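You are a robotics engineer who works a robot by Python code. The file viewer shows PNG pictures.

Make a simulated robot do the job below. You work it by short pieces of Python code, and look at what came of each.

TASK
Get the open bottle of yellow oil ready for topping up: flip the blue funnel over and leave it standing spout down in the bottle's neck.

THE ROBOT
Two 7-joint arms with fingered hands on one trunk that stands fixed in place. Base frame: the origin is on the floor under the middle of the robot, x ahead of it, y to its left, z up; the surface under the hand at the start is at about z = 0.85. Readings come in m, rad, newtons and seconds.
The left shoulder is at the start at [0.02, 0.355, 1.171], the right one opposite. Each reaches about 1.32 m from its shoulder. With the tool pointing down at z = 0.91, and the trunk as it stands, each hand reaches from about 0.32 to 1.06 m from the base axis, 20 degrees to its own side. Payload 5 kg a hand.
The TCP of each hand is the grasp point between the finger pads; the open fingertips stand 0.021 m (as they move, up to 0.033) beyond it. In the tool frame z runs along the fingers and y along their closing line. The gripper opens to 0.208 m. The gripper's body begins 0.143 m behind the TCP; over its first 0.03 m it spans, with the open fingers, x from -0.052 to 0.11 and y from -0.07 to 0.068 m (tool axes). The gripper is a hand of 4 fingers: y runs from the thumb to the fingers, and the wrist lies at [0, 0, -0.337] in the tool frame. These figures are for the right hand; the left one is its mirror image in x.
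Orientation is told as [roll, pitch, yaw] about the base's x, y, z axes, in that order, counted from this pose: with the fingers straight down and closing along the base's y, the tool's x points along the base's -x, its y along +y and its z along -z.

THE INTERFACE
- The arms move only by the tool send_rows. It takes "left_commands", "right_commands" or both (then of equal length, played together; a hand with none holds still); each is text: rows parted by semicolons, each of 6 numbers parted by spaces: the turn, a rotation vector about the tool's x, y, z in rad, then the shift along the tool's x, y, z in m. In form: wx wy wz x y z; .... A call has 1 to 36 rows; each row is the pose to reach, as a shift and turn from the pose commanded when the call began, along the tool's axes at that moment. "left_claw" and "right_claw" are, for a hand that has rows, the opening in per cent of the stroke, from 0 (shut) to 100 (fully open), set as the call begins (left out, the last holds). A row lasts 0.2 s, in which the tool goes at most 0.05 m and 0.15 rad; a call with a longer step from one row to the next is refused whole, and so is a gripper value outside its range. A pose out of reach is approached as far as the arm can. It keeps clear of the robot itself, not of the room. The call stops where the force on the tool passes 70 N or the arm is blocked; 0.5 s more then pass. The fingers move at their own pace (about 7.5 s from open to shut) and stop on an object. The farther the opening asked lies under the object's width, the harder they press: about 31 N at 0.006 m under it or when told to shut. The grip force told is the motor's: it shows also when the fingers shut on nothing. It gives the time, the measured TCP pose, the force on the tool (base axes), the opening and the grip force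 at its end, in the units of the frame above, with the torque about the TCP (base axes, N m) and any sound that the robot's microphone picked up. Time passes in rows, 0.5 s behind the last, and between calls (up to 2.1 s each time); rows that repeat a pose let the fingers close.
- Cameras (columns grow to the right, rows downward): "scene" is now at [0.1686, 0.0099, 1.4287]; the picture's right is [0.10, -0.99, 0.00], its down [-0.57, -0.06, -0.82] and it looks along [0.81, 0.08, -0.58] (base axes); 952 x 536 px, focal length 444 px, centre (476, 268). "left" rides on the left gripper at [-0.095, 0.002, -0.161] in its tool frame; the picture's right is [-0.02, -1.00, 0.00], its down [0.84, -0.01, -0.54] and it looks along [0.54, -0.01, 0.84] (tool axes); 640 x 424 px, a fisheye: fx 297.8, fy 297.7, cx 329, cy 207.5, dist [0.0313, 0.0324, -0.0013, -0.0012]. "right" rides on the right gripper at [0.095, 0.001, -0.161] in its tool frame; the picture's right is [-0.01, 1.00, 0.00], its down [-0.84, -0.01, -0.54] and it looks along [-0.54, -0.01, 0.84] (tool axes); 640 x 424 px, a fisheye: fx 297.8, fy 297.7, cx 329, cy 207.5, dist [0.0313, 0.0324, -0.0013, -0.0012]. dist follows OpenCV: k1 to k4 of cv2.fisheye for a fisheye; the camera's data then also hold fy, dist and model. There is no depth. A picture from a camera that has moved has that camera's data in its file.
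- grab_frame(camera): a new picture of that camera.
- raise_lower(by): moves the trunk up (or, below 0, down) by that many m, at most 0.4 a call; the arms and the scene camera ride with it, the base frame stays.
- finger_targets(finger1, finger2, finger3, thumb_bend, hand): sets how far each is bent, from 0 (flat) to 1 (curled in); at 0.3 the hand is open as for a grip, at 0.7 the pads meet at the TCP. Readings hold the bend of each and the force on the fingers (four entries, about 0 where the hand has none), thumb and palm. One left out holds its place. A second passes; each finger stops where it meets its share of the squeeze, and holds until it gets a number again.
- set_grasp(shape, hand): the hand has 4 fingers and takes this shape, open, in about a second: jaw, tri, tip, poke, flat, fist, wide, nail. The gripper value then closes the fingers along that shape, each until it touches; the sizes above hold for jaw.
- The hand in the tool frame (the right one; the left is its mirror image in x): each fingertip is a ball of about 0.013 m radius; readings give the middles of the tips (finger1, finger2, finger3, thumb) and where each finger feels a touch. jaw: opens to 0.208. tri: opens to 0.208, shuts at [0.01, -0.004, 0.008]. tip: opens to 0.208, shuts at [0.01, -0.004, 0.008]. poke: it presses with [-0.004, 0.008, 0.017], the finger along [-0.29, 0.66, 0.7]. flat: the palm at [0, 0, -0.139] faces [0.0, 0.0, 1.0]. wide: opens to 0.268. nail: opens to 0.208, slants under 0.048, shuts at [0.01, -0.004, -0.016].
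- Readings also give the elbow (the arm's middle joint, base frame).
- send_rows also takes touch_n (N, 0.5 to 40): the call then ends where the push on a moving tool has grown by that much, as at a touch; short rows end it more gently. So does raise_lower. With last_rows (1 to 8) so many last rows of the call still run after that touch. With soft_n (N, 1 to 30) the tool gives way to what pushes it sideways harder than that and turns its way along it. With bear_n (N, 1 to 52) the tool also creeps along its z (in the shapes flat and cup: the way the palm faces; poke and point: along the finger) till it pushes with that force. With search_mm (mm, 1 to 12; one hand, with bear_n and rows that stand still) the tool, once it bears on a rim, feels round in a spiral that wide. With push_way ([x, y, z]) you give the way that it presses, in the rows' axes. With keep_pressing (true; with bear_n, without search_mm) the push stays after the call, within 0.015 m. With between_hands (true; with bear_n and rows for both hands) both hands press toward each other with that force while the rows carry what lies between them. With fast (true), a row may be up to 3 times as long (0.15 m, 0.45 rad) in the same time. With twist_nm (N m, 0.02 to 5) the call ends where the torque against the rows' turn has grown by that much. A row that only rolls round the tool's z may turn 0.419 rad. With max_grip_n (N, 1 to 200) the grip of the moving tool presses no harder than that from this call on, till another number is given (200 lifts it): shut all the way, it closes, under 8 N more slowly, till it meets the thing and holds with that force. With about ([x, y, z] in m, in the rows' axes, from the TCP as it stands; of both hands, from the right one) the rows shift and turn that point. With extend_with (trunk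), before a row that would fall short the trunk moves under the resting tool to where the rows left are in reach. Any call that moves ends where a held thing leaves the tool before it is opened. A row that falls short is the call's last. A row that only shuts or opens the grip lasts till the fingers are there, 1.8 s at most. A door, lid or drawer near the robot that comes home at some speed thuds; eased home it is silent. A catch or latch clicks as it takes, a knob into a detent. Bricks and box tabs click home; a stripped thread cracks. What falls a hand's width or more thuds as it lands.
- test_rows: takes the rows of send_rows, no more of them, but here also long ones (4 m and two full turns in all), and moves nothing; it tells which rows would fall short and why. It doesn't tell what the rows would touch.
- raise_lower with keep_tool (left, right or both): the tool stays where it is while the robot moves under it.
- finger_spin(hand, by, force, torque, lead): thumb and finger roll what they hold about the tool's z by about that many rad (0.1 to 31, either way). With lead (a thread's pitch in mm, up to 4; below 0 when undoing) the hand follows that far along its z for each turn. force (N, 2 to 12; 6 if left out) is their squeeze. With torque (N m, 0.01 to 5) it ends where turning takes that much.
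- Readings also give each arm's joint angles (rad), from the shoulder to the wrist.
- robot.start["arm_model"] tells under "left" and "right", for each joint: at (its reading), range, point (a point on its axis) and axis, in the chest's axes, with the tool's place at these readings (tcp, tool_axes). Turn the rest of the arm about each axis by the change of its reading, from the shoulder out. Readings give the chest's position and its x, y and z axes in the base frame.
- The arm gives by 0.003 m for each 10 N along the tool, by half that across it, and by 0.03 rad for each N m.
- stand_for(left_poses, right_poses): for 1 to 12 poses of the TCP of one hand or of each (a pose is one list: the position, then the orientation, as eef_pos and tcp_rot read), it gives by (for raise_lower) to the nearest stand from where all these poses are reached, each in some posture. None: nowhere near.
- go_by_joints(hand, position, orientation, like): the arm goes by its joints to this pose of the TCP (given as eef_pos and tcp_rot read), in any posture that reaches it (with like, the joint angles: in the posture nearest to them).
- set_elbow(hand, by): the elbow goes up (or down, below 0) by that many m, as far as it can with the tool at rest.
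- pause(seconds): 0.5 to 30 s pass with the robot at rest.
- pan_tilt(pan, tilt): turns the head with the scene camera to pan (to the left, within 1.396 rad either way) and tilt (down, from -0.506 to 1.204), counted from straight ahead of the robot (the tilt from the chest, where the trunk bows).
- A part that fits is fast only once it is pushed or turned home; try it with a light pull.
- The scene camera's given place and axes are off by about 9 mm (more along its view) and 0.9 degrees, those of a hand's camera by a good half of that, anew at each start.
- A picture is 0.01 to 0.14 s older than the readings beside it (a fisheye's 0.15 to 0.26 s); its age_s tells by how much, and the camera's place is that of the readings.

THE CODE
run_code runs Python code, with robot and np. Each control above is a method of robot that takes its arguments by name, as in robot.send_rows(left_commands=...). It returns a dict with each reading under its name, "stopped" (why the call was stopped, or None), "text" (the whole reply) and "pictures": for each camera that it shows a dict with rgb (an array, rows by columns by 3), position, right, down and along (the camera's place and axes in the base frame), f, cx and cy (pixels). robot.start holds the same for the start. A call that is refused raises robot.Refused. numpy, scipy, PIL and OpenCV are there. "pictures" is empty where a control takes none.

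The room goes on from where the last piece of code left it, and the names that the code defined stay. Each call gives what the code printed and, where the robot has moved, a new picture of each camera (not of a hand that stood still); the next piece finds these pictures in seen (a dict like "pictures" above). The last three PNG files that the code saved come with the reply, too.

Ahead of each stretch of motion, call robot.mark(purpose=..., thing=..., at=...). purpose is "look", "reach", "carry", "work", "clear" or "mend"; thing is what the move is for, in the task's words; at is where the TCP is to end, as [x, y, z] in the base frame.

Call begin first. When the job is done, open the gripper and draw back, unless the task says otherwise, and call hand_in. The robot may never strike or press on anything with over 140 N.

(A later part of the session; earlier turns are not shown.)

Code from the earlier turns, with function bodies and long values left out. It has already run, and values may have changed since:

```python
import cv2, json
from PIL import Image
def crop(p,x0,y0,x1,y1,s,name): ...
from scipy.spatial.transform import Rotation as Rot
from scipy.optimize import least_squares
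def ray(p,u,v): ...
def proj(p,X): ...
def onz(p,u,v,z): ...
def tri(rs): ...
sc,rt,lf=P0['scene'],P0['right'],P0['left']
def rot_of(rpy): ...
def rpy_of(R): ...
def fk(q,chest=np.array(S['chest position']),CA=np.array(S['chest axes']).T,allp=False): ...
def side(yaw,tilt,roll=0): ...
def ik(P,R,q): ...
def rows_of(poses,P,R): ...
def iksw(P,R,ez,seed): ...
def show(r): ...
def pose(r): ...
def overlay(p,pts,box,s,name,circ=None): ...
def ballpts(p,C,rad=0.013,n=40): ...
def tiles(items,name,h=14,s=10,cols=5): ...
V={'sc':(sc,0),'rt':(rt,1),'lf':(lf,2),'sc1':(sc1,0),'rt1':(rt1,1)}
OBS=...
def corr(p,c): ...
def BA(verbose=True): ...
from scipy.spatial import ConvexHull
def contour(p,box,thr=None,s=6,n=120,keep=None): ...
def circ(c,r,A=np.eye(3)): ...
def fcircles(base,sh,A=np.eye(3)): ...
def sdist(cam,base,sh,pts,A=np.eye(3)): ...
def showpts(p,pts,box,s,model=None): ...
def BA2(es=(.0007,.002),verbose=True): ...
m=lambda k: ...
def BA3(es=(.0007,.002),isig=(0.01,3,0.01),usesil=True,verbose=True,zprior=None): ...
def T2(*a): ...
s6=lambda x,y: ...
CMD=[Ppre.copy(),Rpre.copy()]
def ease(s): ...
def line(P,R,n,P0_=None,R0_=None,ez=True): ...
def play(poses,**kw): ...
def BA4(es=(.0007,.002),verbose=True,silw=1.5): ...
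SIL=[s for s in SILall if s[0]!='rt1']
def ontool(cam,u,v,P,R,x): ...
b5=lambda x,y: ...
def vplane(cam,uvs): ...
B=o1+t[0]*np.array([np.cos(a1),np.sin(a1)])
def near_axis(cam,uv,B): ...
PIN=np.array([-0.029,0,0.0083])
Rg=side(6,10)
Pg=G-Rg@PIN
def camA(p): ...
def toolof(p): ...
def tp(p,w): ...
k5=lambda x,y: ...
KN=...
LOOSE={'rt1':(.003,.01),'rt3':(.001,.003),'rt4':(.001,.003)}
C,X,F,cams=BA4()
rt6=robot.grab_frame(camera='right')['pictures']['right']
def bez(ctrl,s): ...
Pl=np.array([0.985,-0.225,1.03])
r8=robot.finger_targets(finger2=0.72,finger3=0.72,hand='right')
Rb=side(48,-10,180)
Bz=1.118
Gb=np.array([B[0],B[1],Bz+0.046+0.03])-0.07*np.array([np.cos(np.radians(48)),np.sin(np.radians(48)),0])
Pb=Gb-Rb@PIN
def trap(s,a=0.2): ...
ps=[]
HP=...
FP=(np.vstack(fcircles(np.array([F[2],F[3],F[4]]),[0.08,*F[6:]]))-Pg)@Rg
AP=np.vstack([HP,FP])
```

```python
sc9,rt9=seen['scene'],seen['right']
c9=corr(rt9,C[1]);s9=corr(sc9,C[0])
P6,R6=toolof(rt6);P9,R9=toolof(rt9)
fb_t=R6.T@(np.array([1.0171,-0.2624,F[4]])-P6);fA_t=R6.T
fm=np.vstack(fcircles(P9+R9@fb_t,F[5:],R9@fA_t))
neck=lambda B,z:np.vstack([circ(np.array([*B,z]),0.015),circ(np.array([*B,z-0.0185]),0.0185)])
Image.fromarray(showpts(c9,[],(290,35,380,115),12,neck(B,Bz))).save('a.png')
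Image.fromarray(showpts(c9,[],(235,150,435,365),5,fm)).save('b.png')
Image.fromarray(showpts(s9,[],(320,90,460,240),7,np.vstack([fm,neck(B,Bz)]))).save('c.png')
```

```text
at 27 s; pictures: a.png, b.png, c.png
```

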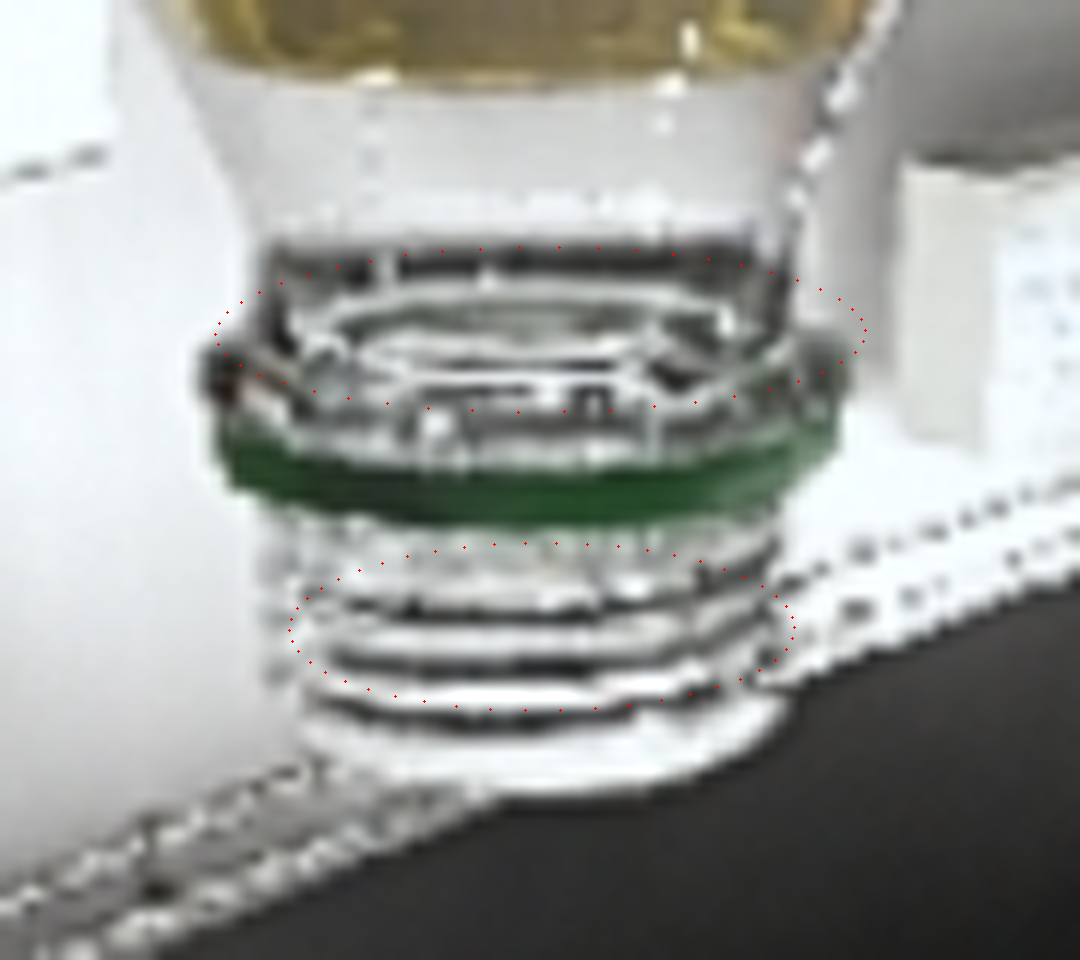

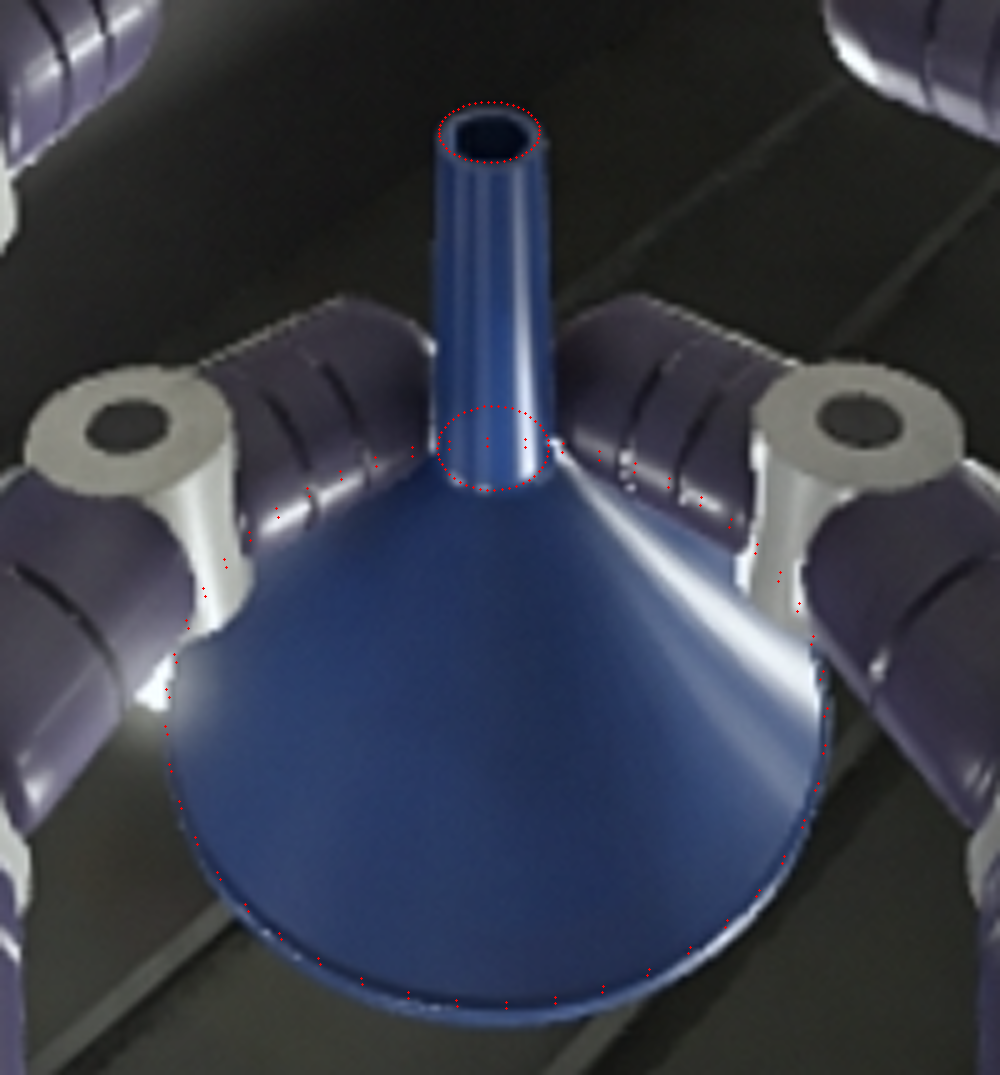

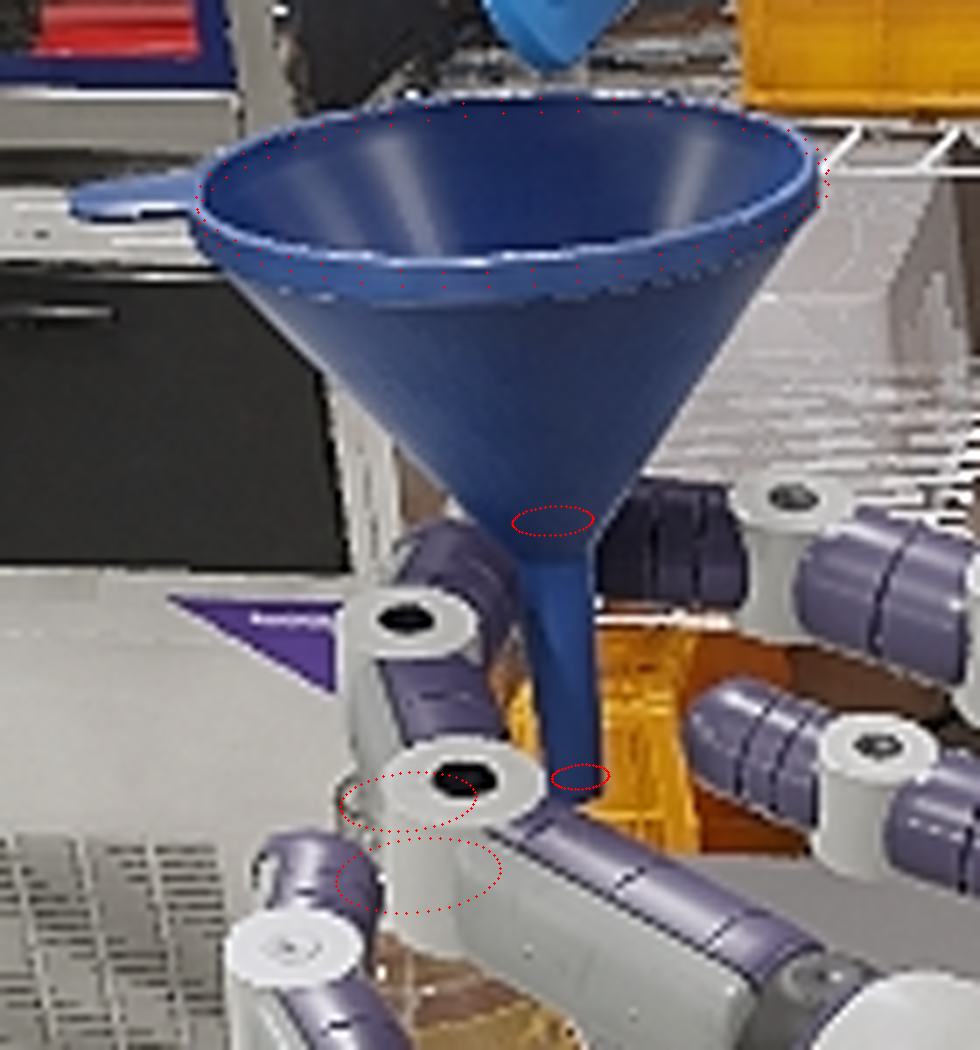

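```python
V['rt9']=(rt9,1);V['sc9']=(sc9,0);LOOSE['rt9']=(.001,.003)
h12=lambda x,y:(290+x/12-.5,35+y/12-.5)
s18=lambda x,y:(355+x/18-.5,190+y/18-.5)
s7=lambda x,y:(320+x/7-.5,90+y/7-.5)
h5=lambda x,y:(235+x/5-.5,150+y/5-.5)
t9=tp(rt9,.0521)
KN9=KN+[('sc9',t9[3],s7(746,733),1.0),('sc9',t9[0],s7(320,890),1.2)]
TT=np.linspace(0,2*np.pi,120,endpoint=False)
def cd(cam,c,r,pts,A=np.eye(3)):
    g=proj(cam,c+r*(np.outer(np.cos(TT),A[:,0])+np.outer(np.sin(TT),A[:,1])))
    eq=ConvexHull(g).equations
    return (np.array(pts)@eq[:,:2].T+eq[:,2]).max(1)
NK=[('rt9','up',[h12(530,530),h12(380,520),h12(700,514),h12(213,440),h12(843,432)]),
    ('rt9','lo',[h12(530,468),h12(380,458),h12(700,452)]),
    ('rt9','lip',[h12(560,795),h12(700,773),h12(786,712)]),
    ('sc3','up',[s18(216,415),s18(634,385)]),
    ('sc3','lo',[s18(410,533),s18(300,523),s18(550,505)]),
    ('sc3','lip',[s18(400,145),s18(228,235),s18(562,215),s18(300,165)])]
FK=[('rt9','tip',[h5(437,137),h5(546,137),h5(491,106),h5(491,171)]),
    ('rt9','j',[h5(494,492),h5(435,445),h5(553,445)]),
    ('rt9','top',[h5(500,1026),h5(400,1011),h5(600,1012),h5(700,961),h5(831,720)]),
    ('rt9','band',[h5(500,1011),h5(600,997),h5(400,996)]),
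    ('sc9','top',[s7(191,200),s7(820,160),s7(550,90),s7(480,268),s7(350,111),s7(700,98),s7(650,250),s7(300,255)]),
    ('sc9','band',[s7(430,305),s7(600,294),s7(320,297)]),
    ('sc9','j',[s7(518,550),s7(595,546),s7(556,563)]),
    ('sc9','tip',[s7(603,793),s7(580,807),s7(547,795)])]
def BA5(silw=2.5):
    names=[n for n in OBS if n not in('tip0','tip1')]
    X0=[X[n] for n in names]
    sig=np.array([[.005,.005,.008,.009,.009,.009],[.003,.003,.004,.005,.005,.005],[.003,.003,.004,.005,.005,.005]])
    vs=list(V); nv=len(vs)
    ES=np.array([np.repeat(LOOSE.get(v,(.001,.002) if V[v][1] else (.0005,.0003)),3) for v in vs])
    N0=[*B,1.098,1.102,1.12,.018,.015,0,0,0,0,0]
    def f(x):
        N=x[-12:];x=x[:-12]
        C=x[:18].reshape(3,6);E=x[18:18+6*nv].reshape(nv,6);X=x[18+6*nv:-11].reshape(-1,3);F=x[-11:]
        cams={v:corr(V[v][0],C[V[v][1]]+E[i]) for i,v in enumerate(vs)}
        own={v:corr(V[v][0],C[1]) for v in vs if V[v][1]==1}
        res=[];lab=[]
        for n,P in list(zip(names,X))+[('tip%d'%k,np.array([F[2*k],F[2*k+1],F[4]+F[10]])) for k in(0,1)]:
            for v,uv in OBS[n].items(): res+=list((proj(cams[v],P)[0]-uv)/0.5);lab.append(n+':'+v)
        for v,P,uv,s in KN9: res+=list((proj(own.get(v,cams[v]),P)[0]-uv)/s);lab.append('kn:'+v)
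        f.n=len(res);f.lab=lab
        for v,k,pts in NK:
            z,r={'lo':(N[2],N[5]),'up':(N[3],N[5]),'lip':(N[4],N[6])}[k]
            res+=list(cd(cams[v],np.array([N[0],N[1],z]),r,pts)/0.6)
        b=P9+R9@(fb_t+N[7:10]);A=R9@fA_t@Rot.from_rotvec([N[10],N[11],0]).as_matrix()
        for v,k,pts in FK:
            h,r={'top':(0,F[5]),'band':(F[6],F[5]),'j':(F[8],F[7]),'tip':(F[10],F[9])}[k]
            res+=list(cd(own.get(v,cams[v]),b+A[:,2]*h,r,pts,A)/0.7)
        f.n2=len(res)
        for v,k,pts in SIL: res+=list(sdist(cams[v],np.array([F[2*k],F[2*k+1],F[4]]),F[5:],pts)/silw)
        f.cams=cams;f.b=b;f.A=A
        return np.concatenate([res,(C/sig).ravel(),(E/ES).ravel()])
    s=least_squares(f,np.concatenate([C.ravel(),np.zeros(6*nv),np.ravel(X0),F,N0]),x_scale=0.01,max_nfev=20)
    f(s.x)
    sd=np.sqrt(np.diag(np.linalg.pinv(s.jac.T@s.jac)))
    N=s.x[-12:];F_=s.x[-23:-12];C_=s.x[:18].reshape(3,6)
    print(C_);print([(l,np.round(e,1).tolist()) for l,e in zip(f.lab,s.fun[:f.n].reshape(-1,2)) if np.abs(e).max()>1.2]);print(np.round(s.fun[f.n:f.n2],1))
    print('E',dict(zip(vs,s.x[18:18+6*nv].reshape(-1,6))))
    print('F',F_,'\nN',N,'\nsd',sd[-12:],'cost',s.cost)
    return C_,F_,N,f.cams,f.b,f.A
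C5,F5,N5,cams5,fb,fA=BA5()
TIP=R9.T@(fb+fA[:,2]*F5[10]-P9);AX=R9.T@fA[:,2]
print('tip',fb+fA[:,2]*F5[10],'axis',fA[:,2],'TIP tool',TIP,'junction tool',R9.T@(fb+fA[:,2]*F5[8]-P9), P9-Pb)
```

```text
[[ 0.0057  0.0025  0.0012  0.0162  0.0056  0.0048]
 [-0.0031 -0.0034  0.006  -0.0034 -0.0038 -0.0012]
 [ 0.0047 -0.002  -0.0039  0.005   0.0065  0.005 ]]
[('kn:rt1', [-1.1, 1.3]), ('kn:rt4', [1.3, 0.4])]
[ 0.1 -0.  -0.2  0.2 -0.4  0.3  0.1 -0.1 -0.2 -0.2  0.6 -0.3  0.1  0.3  0.3  0.4  0.2 -0.3 -0.9  0.3 -0.   0.6 -0.2  0.3  0.2  1.2 -0.1  0.4  0.1
  0.3 -1.   1.2 -0.1 -0.2 -0.5 -0.3 -0.2  0.6  0.1  0.6  0.8  0.2 -0.3  0.  -0.1  0.2 -0.5  0.9  1.3 -0.6  0.9  0.9]
E {'sc': array([ 0.0001,  0.0001, -0.0001,  0.    ,  0.    ,  0.    ]), 'rt': array([ 0.0008,  0.0004,  0.    , -0.0004,  0.001 , -0.0004]), 'lf': array([ 0.0005, -0.0002, -0.0002,  0.0008,  0.001 ,  0.0008]), 'sc1': array([ 0.    , -0.0001,  0.    ,  0.    , -0.    , -0.    ]), 'rt1': array([ 0.0003,  0.    ,  0.001 ,  0.0026, -0.0047, -0.0012]), 'rt3': array([ 0.0011, -0.0006, -0.0002, -0.0032,  0.0002,  0.001 ]), 'sc3': array([-0., -0.,  0., -0., -0.,  0.]), 'rt4': array([ 0.    ,  0.0008, -0.0004,  0.0019,  0.0017, -0.0005]), 'rt9': array([ 0.0003, -0.0002, -0.0001,  0.0004,  0.0004,  0.0004]), 'sc9': array([ 0.    ,  0.    ,  0.0001, -0.    ,  0.    , -0.    ])}
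F [ 0.9533 -0.2138  1.0163 -0.263   0.8505  0.0569  0.0063  0.0079  0.0707  0.006   0.124 ] 
N [ 0.782   0.2173  1.1017  1.1052  1.1222  0.0182  0.0148 -0.0012  0.0009 -0.003  -0.0059 -0.0027] 
sd [0.0016 0.0012 0.0009 0.0009 0.0009 0.0003 0.0004 0.0008 0.0004 0.0007 0.004  0.0058] cost 49.759459687838856
tip [0.7368 0.1637 1.1455] axis [ 0.0032 -0.0104 -0.9999] TIP tool [ 0.0168 -0.0002 -0.0039] junction tool [-0.0356  0.0003  0.0056] [ 0.0031  0.0001 -0.0012]
at 27 s; pictures: none, as the robot has not moved
```

```python
C=C5;F=F5
Ph=Pb+np.array([0.0458,0.0537,-0.016])
ps=[(bez([Pb,Ph+[-0.008,-0.009,0.016],Ph],ease(s)),Rb) for s in np.linspace(0,1,10)[1:]]
robot.mark(purpose='carry',thing='blue funnel',at=Ph.tolist())
r10=play(ps)
```

```text
stopped: None
clock: 29.1
right_eef_pos: [0.7805, 0.2189, 1.1486]
right_tcp_rot: [-3.132, -1.394, -2.314]
right_wrist_force: [0.0, -0.9, -0.7]
right_ft_torque: [0.0, 0.03, -0.01]
right_width: 0.0896
right_grasp_force: 9.8
right_shape: fingers
right_bend: [0.55, 0.68, 0.68, 0.55]
right_finger forces: [0.0, 9.8, 10.1, 0.0, 0.0, 0.1]
right_fingertips: [[0.0286, 0.0526, 0.0083], [-0.029, 0.0181, 0.009], [-0.0293, -0.0189, 0.0093], [0.0295, -0.0519, 0.0099]]
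right_touch: [-, [-0.0306, 0.0087, 0.0056], [-0.0306, -0.0086, 0.0077], -]
right_joint angles: [0.976, 0.246, -1.08, 1.892, -0.126, -0.585, -0.548]
right_elbow: [0.4449, -0.4471, 0.9058]
right joints allow a turn about the tool's z of: [2.269, -4.363]
trunk travel left (down, up): [-0.549, 0.072]
chest position: [-0.001, 0.001, 1.1716]
chest axes: [[1.0, 0.0, -0.0016], [0.0, 1.0, 0.0], [0.0016, 0.0, 1.0]]
head pan, tilt: [0.101, 0.614]
err [0.0005 0.0007 0.0006] [ 0.0005 -0.0028 -0.0007]
at 29 s; pictures: scene, right
```

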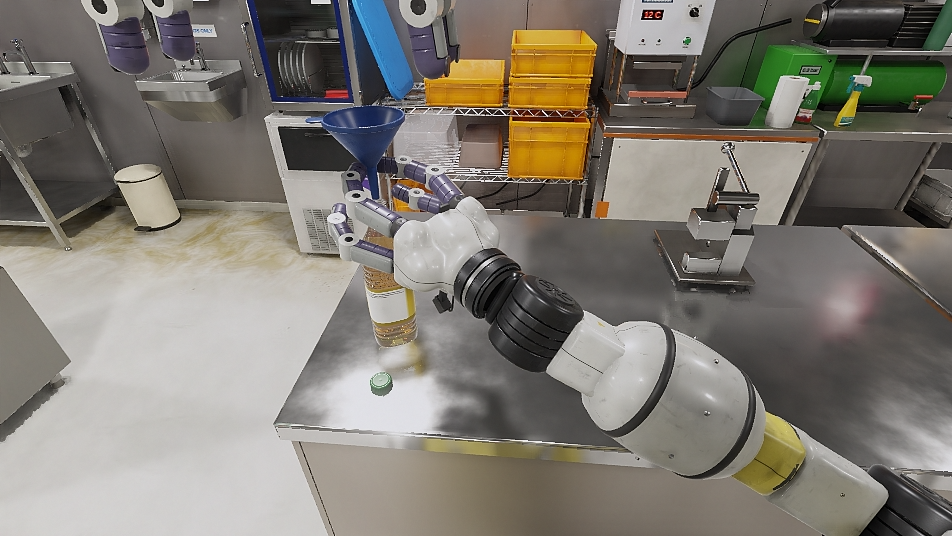

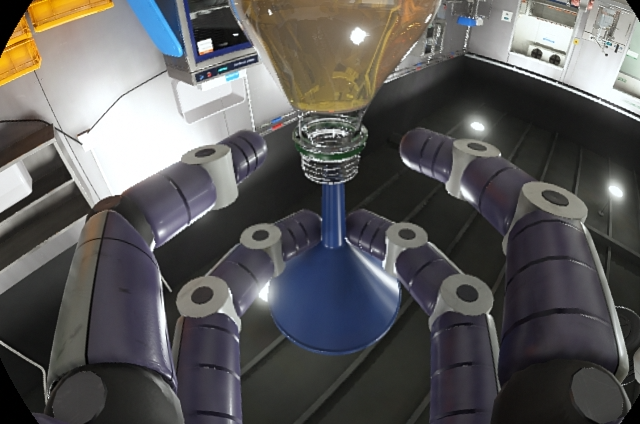

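```python
sc10,rt10=seen['scene'],seen['right']
c10=corr(rt10,C[1]);s10=corr(sc10,C[0])
P10,R10=toolof(rt10)
fbt=R9.T@(fb-P9);fAt=R9.T@fA
def fmod(P,R): return np.vstack(fcircles(P+R@fbt,F[5:],R@fAt))
nk=np.vstack([circ(np.array([*N5[:2],N5[4]]),N5[6]),circ(np.array([*N5[:2],N5[3]]),N5[5])])
print('tip',P10+R10@TIP,'neck',N5[[0,1,4]])
Image.fromarray(showpts(c10,[],(285,105,385,205),10,np.vstack([nk,fmod(P10,R10)]))).save('a.png')
Image.fromarray(showpts(s10,[],(300,85,440,245),7,np.vstack([nk,fmod(P10,R10)]))).save('c.png')
```

```text
tip [0.7816 0.2171 1.1298] neck [0.782  0.2173 1.1222]
at 29 s; pictures: a.png, c.png
```

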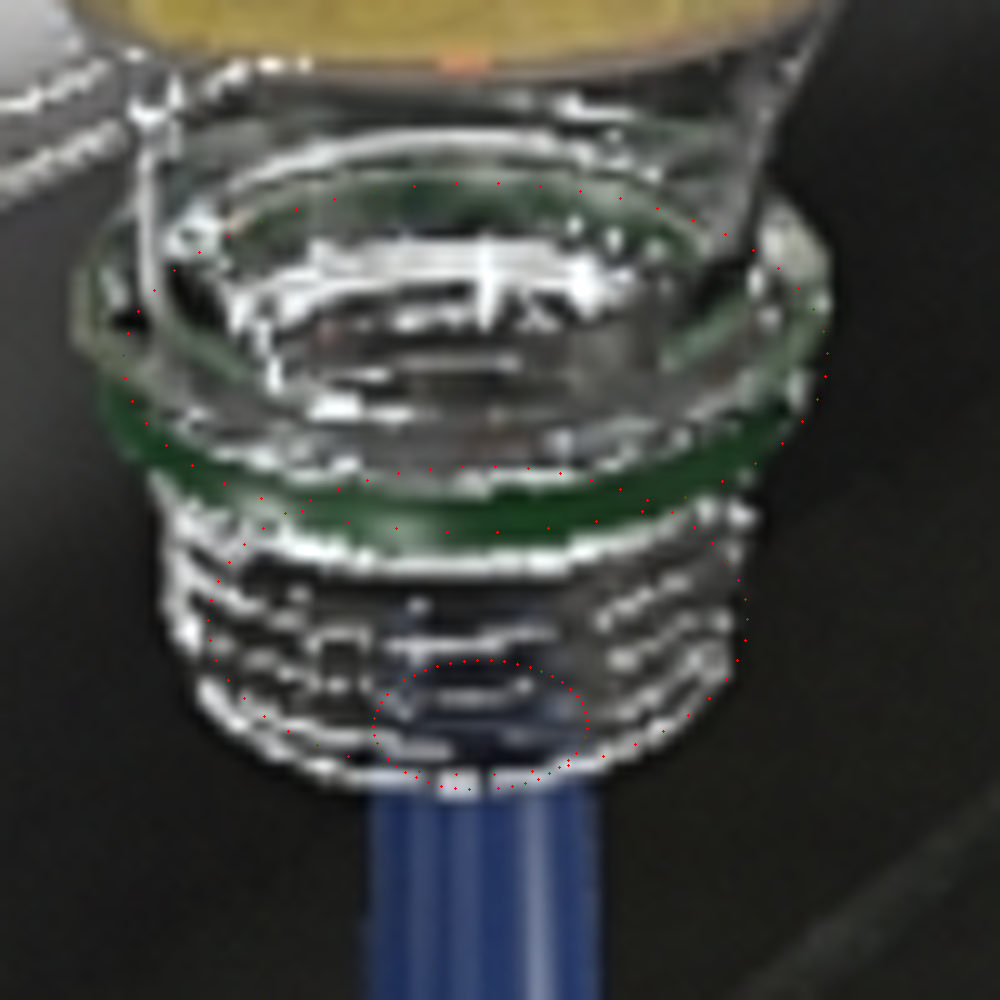

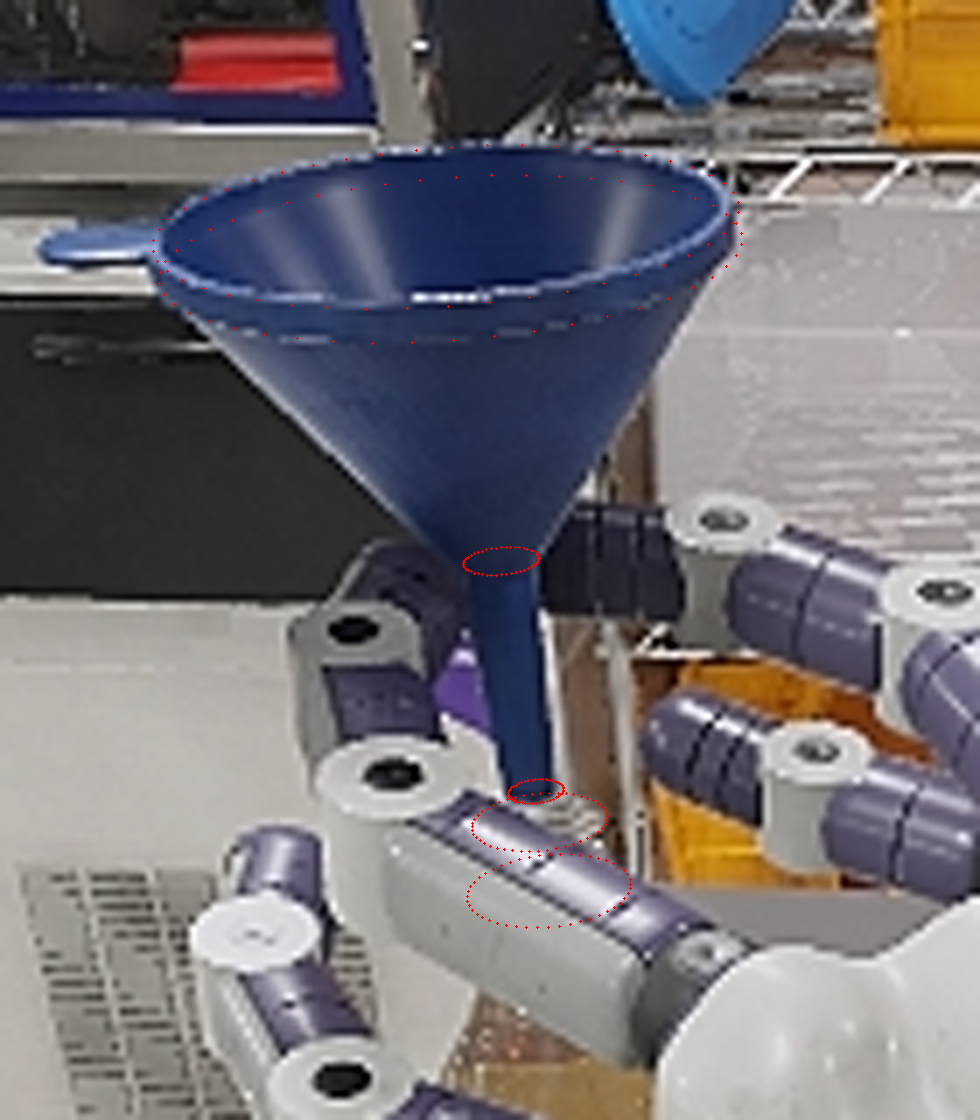

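```python
d=Rb@np.array([0,-0.0013,-0.0005]);d[2]=0
Pi=Ph+d+np.array([0,0,-0.0405])
ps=[(Ph+d*min(1,s*4)+np.array([0,0,-0.0405])*trap(s,0.25),Rb) for s in np.linspace(0,1,13)[1:]]
robot.mark(purpose='carry',thing='blue funnel',at=Pi.tolist())
r11=play(ps,touch_n=2.5)
```

```text
stopped: None
clock: 31.8
right_eef_pos: [0.7808, 0.2174, 1.1073]
right_tcp_rot: [-3.131, -1.396, -2.314]
right_wrist_force: [-0.6, 0.5, -1.1]
right_ft_torque: [0.02, -0.06, -0.01]
right_width: 0.0896
right_grasp_force: 9.8
right_shape: fingers
right_bend: [0.55, 0.68, 0.68, 0.55]
right_finger forces: [0.0, 9.8, 10.0, 0.1, 0.1, 0.0]
right_fingertips: [[0.0286, 0.0526, 0.0083], [-0.029, 0.0181, 0.009], [-0.0293, -0.0189, 0.0093], [0.0295, -0.0519, 0.0099]]
right_touch: [-, [-0.0302, 0.008, 0.0053], [-0.0312, -0.0091, 0.0069], -]
right_joint angles: [0.904, 0.246, -1.077, 1.874, -0.19, -0.534, -0.545]
right_elbow: [0.4265, -0.4478, 0.8735]
right joints allow a turn about the tool's z of: [2.443, -4.363]
trunk travel left (down, up): [-0.549, 0.072]
chest position: [-0.0009, 0.001, 1.1716]
chest axes: [[1.0, 0.0, -0.0016], [0.0, 1.0, 0.0], [0.0016, 0.0, 1.0]]
head pan, tilt: [0.101, 0.614]
err [ 0.0001  0.0004 -0.0002] [-0.001  -0.0015  0.0003]
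at 32 s; pictures: scene, right
```

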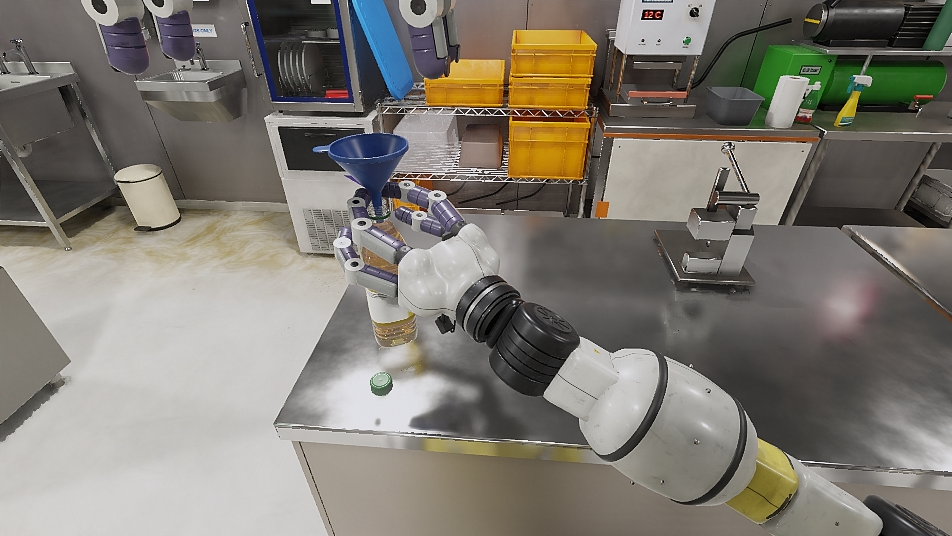

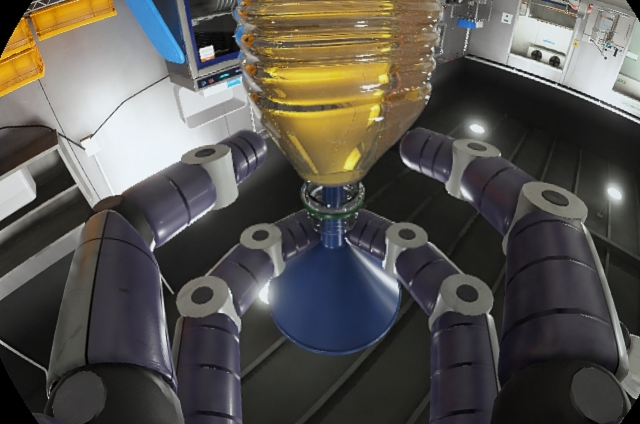

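```python
crop(seen['right'],270,150,400,270,8,'a.png')
crop(seen['scene'],330,160,430,250,10,'c.png')
```

```text
at 32 s; pictures: a.png, c.png
```

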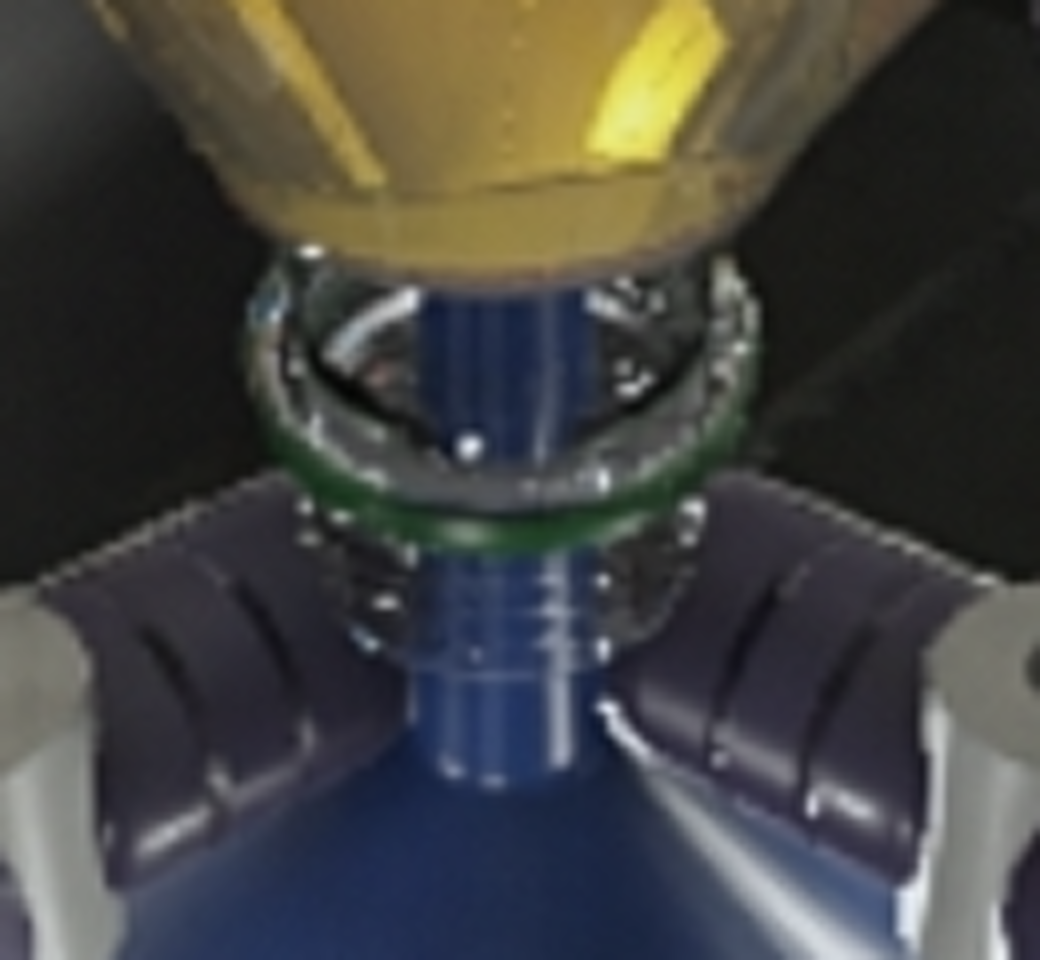

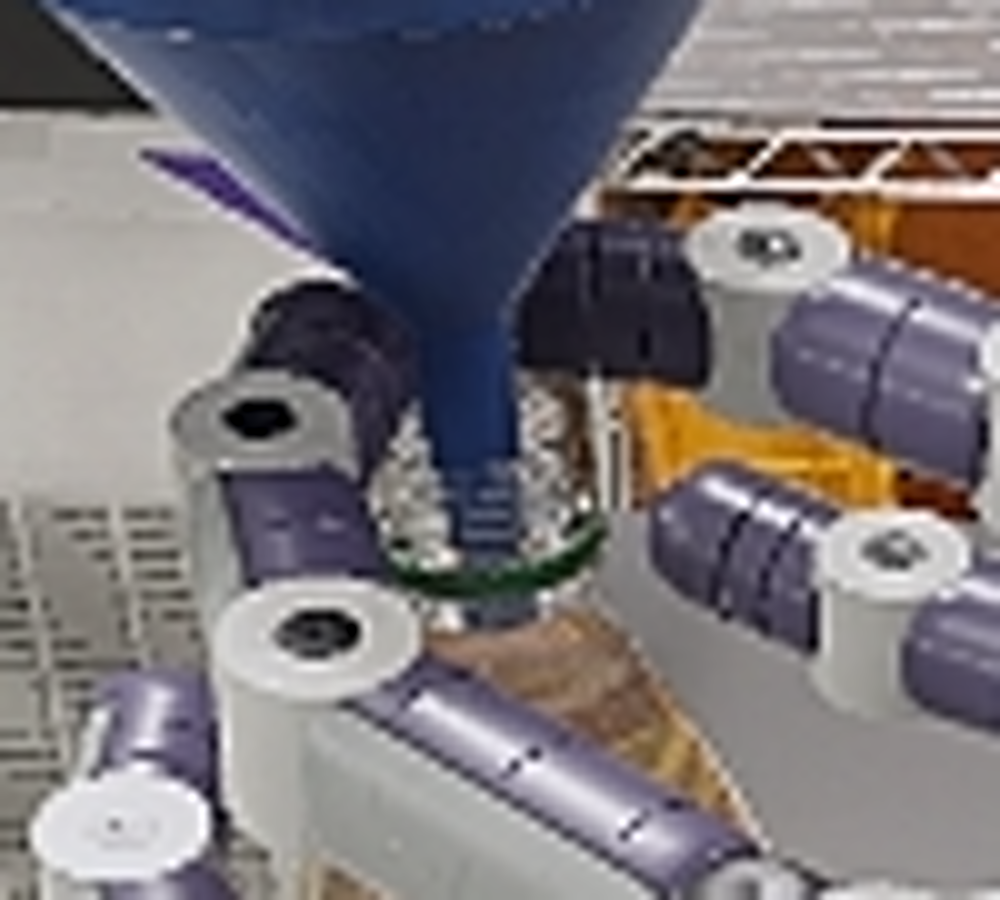

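```python
robot.mark(purpose='clear',thing='blue funnel',at=Pi.tolist())
r12=robot.finger_targets(finger1=0.3,finger2=0.3,finger3=0.3,thumb_bend=0.3,hand='right')
print(r12['stopped'],r12['right_bend'],r12['right_finger forces'])
if max(r12['right_bend'])>0.56:
    r12=robot.pause(seconds=1.2)
show(r12)
```

```text
None [0.4, 0.47, 0.46, 0.48] [0.0, 0.0, 0.1, 0.1, 0.1, 0.1]
stopped: None
clock: 33.1
right_eef_pos: [0.7809, 0.2174, 1.1076]
right_tcp_rot: [-3.132, -1.396, -2.314]
right_wrist_force: [0.5, 0.3, 0.0]
right_mean force: [0.25, -0.04, -0.28]
right_ft_torque: [0.02, 0.0, 0.0]
right_width: 0.1708
right_grasp_force: 0.1
right_shape: fingers
right_bend: [0.4, 0.47, 0.46, 0.48]
right_finger forces: [0.0, 0.0, 0.1, 0.1, 0.1, 0.1]
right_fingertips: [[0.0284, 0.092, 0.0101], [-0.0291, 0.0709, 0.0165], [-0.0286, -0.0722, 0.0155], [0.0295, -0.0947, 0.0119]]
right_joint angles: [0.904, 0.246, -1.077, 1.874, -0.188, -0.536, -0.545]
right_elbow: [0.4248, -0.4459, 0.8769]
trunk travel left (down, up): [-0.549, 0.072]
chest position: [-0.0009, 0.001, 1.1716]
chest axes: [[1.0, 0.0, -0.0016], [0.0, 1.0, 0.0], [0.0016, 0.0, 1.0]]
head pan, tilt: [0.101, 0.614]
at 33 s; pictures: scene, right
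```

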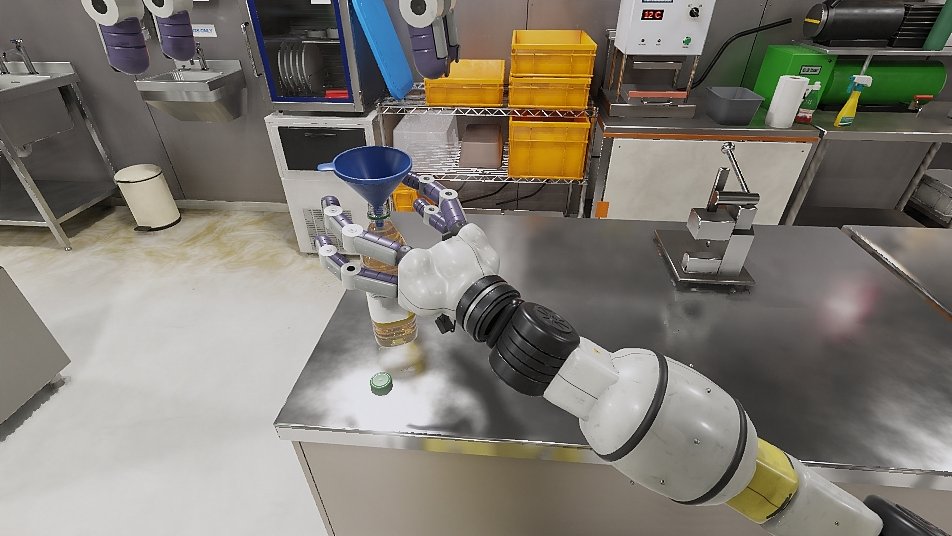

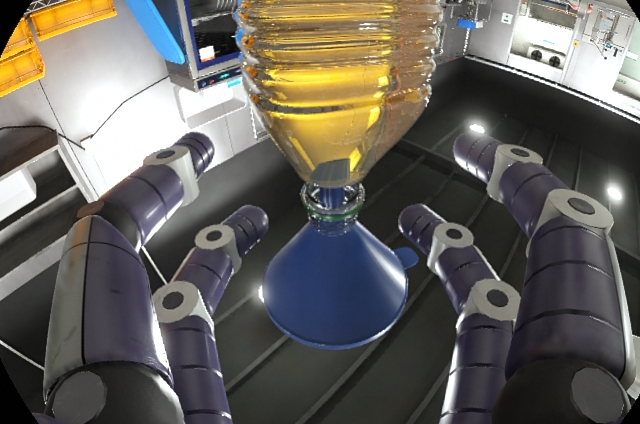

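```python
Pr=Pi-0.19*np.array([np.cos(np.radians(48)),np.sin(np.radians(48)),0])
ps=line(Pr,Rb,11)
t=robot.test_rows(right_commands=rows_of(ps,*CMD))['text'];print(t)
if t.startswith('every row'):
    robot.mark(purpose='clear',thing='blue funnel',at=Pr.tolist())
    r13=play(ps)
```

```text
every row is in reach
right fingertips at the last pose, as now bent (base frame): [[0.595, 0.148, 1.081], [0.608, 0.131, 1.139], [0.714, 0.036, 1.139], [0.735, 0.025, 1.081]]
stopped: None
clock: 35.7
right_eef_pos: [0.6519, 0.0755, 1.1057]
right_tcp_rot: [-3.134, -1.396, -2.312]
right_wrist_force: [-0.6, -0.4, 0.6]
right_ft_torque: [-0.01, -0.01, -0.03]
right_width: 0.218
right_grasp_force: 0.0
right_shape: fingers
right_bend: [0.3, 0.3, 0.3, 0.3]
right_finger forces: [0.0, 0.0, 0.0, 0.0, 0.0, 0.0]
right_fingertips: [[0.0289, 0.1159, 0.0071], [-0.0287, 0.1175, 0.0077], [-0.0295, -0.1176, 0.0081], [0.0285, -0.1173, 0.0077]]
right_joint angles: [0.771, 0.553, -1.037, 2.309, -0.175, -0.644, -0.524]
right_elbow: [0.3476, -0.5987, 0.8603]
right joints allow a turn about the tool's z of: [3.316, -4.014]
trunk travel left (down, up): [-0.549, 0.072]
chest position: [-0.0009, 0.0009, 1.1713]
chest axes: [[1.0, 0.0, -0.0016], [0.0, 1.0, 0.0], [0.0016, 0.0, 1.0]]
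head pan, tilt: [0.101, 0.614]
err [-0.0016 -0.0003 -0.0018] [-0.0007 -0.0012 -0.0007]
at 36 s; pictures: scene, right
```

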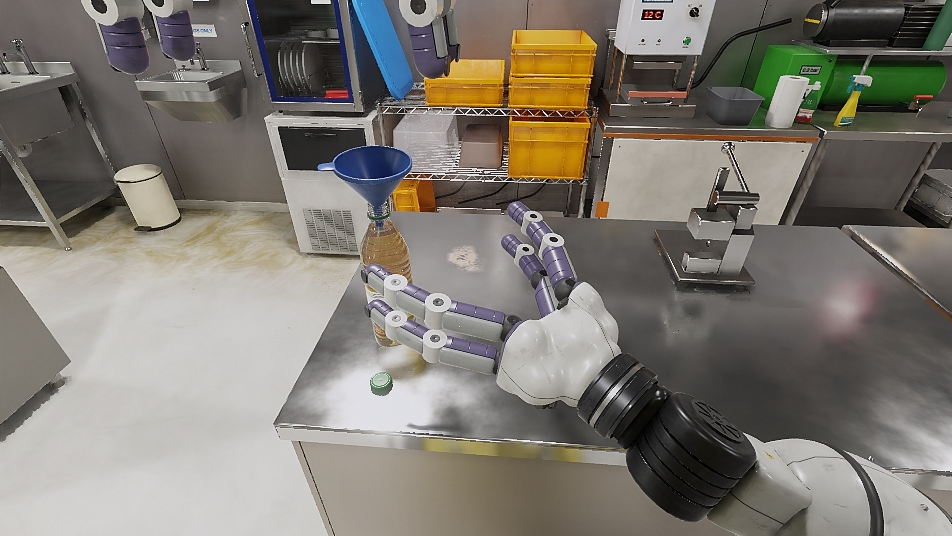

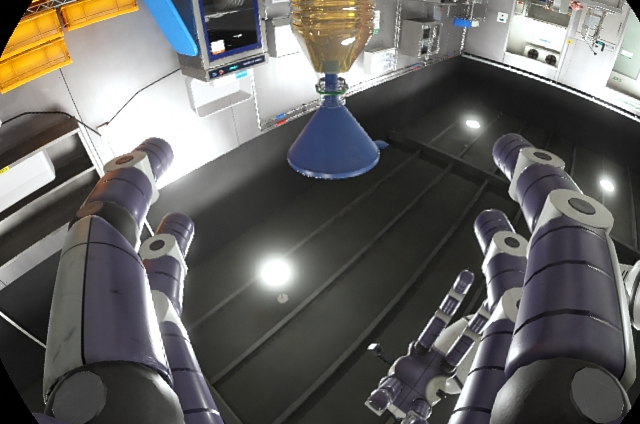

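```python
scE,rtE=seen['scene'],seen['right']
a=np.hstack([sc['rgb'][130:410,300:450],scE['rgb'][130:410,300:450]])
Image.fromarray(cv2.resize(a,None,fx=4,fy=4,interpolation=cv2.INTER_CUBIC)).save('a.png')
up=np.vstack(fcircles(np.array([N5[0],N5[1],N5[4]-0.006+F[8]]),F[5:],np.diag([1.,-1,-1])))
Image.fromarray(showpts(corr(rtE,C[1]),[],(265,0,405,160),6,up)[::-1,::-1].copy()).save('b.png')
a=np.hstack([sc['rgb'][130:300,640:780],scE['rgb'][130:300,640:780]])
Image.fromarray(cv2.resize(a,None,fx=4,fy=4,interpolation=cv2.INTER_CUBIC)).save('c.png')
```

```text
at 36 s; pictures: a.png, b.png, c.png
```

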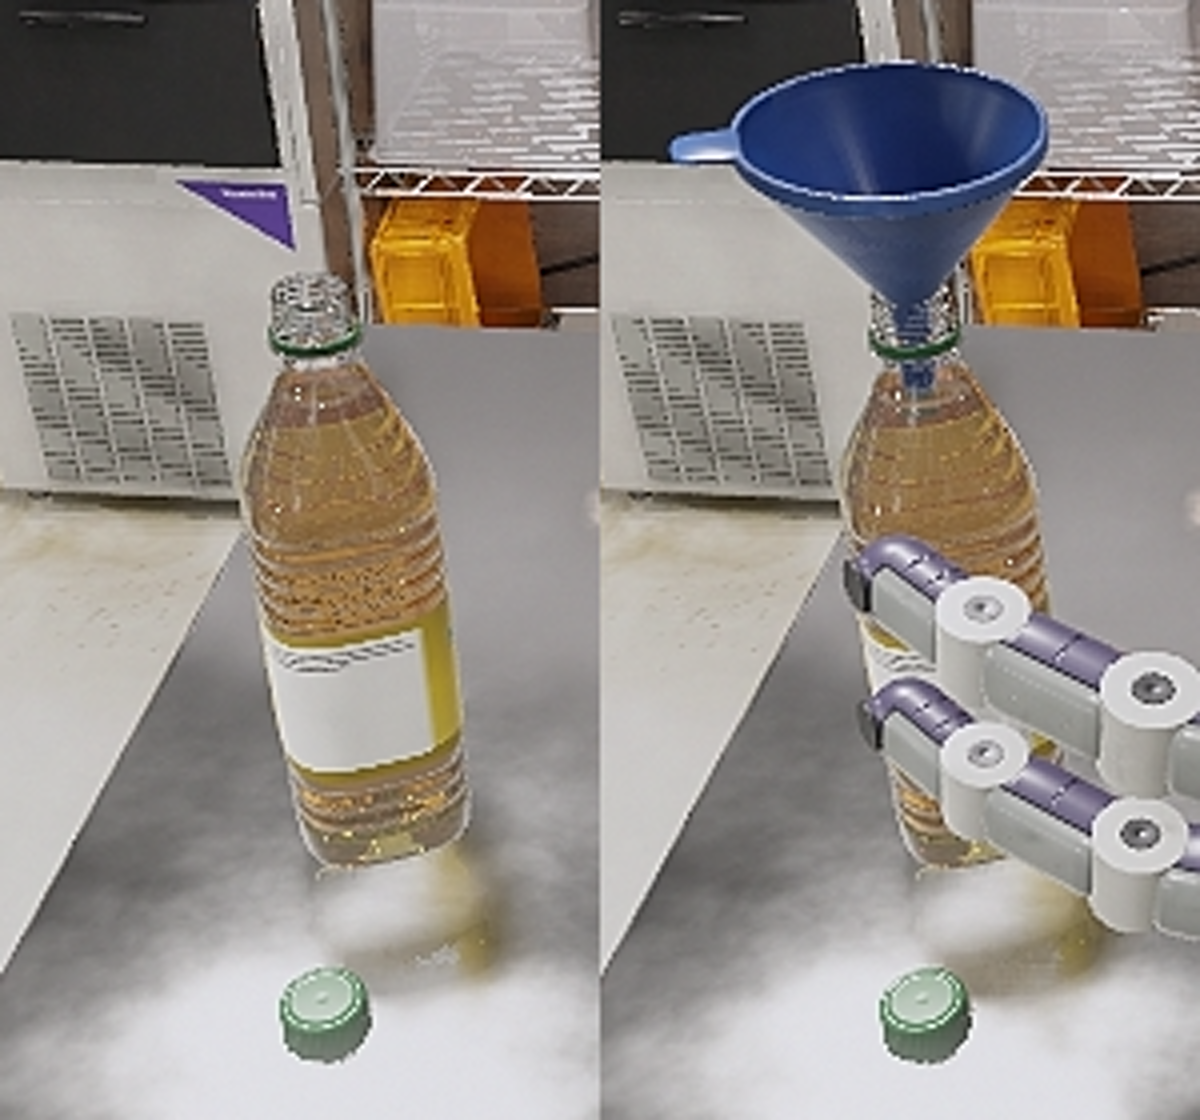

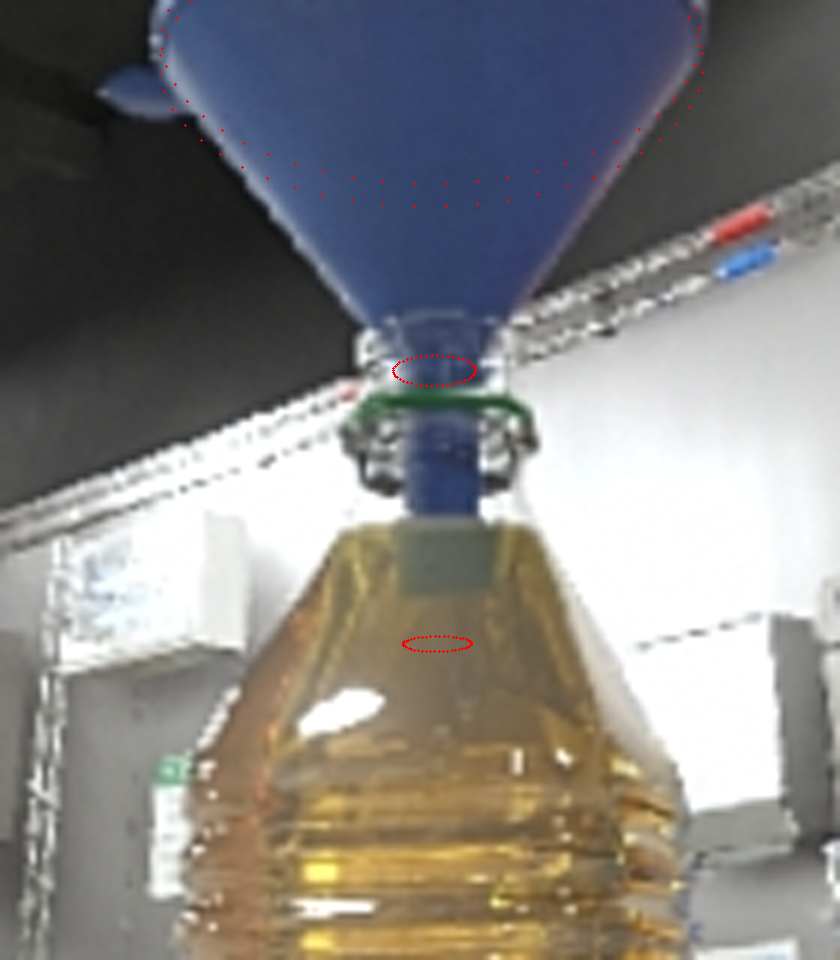

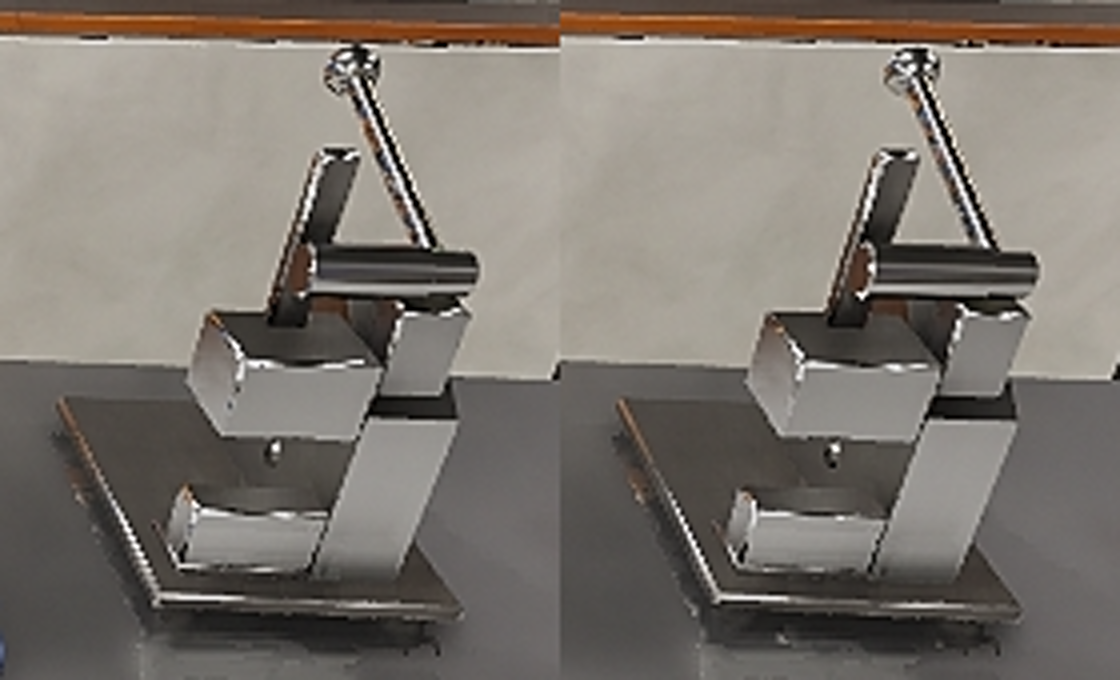

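Request:
hand_in()

```text
Handed in.
```

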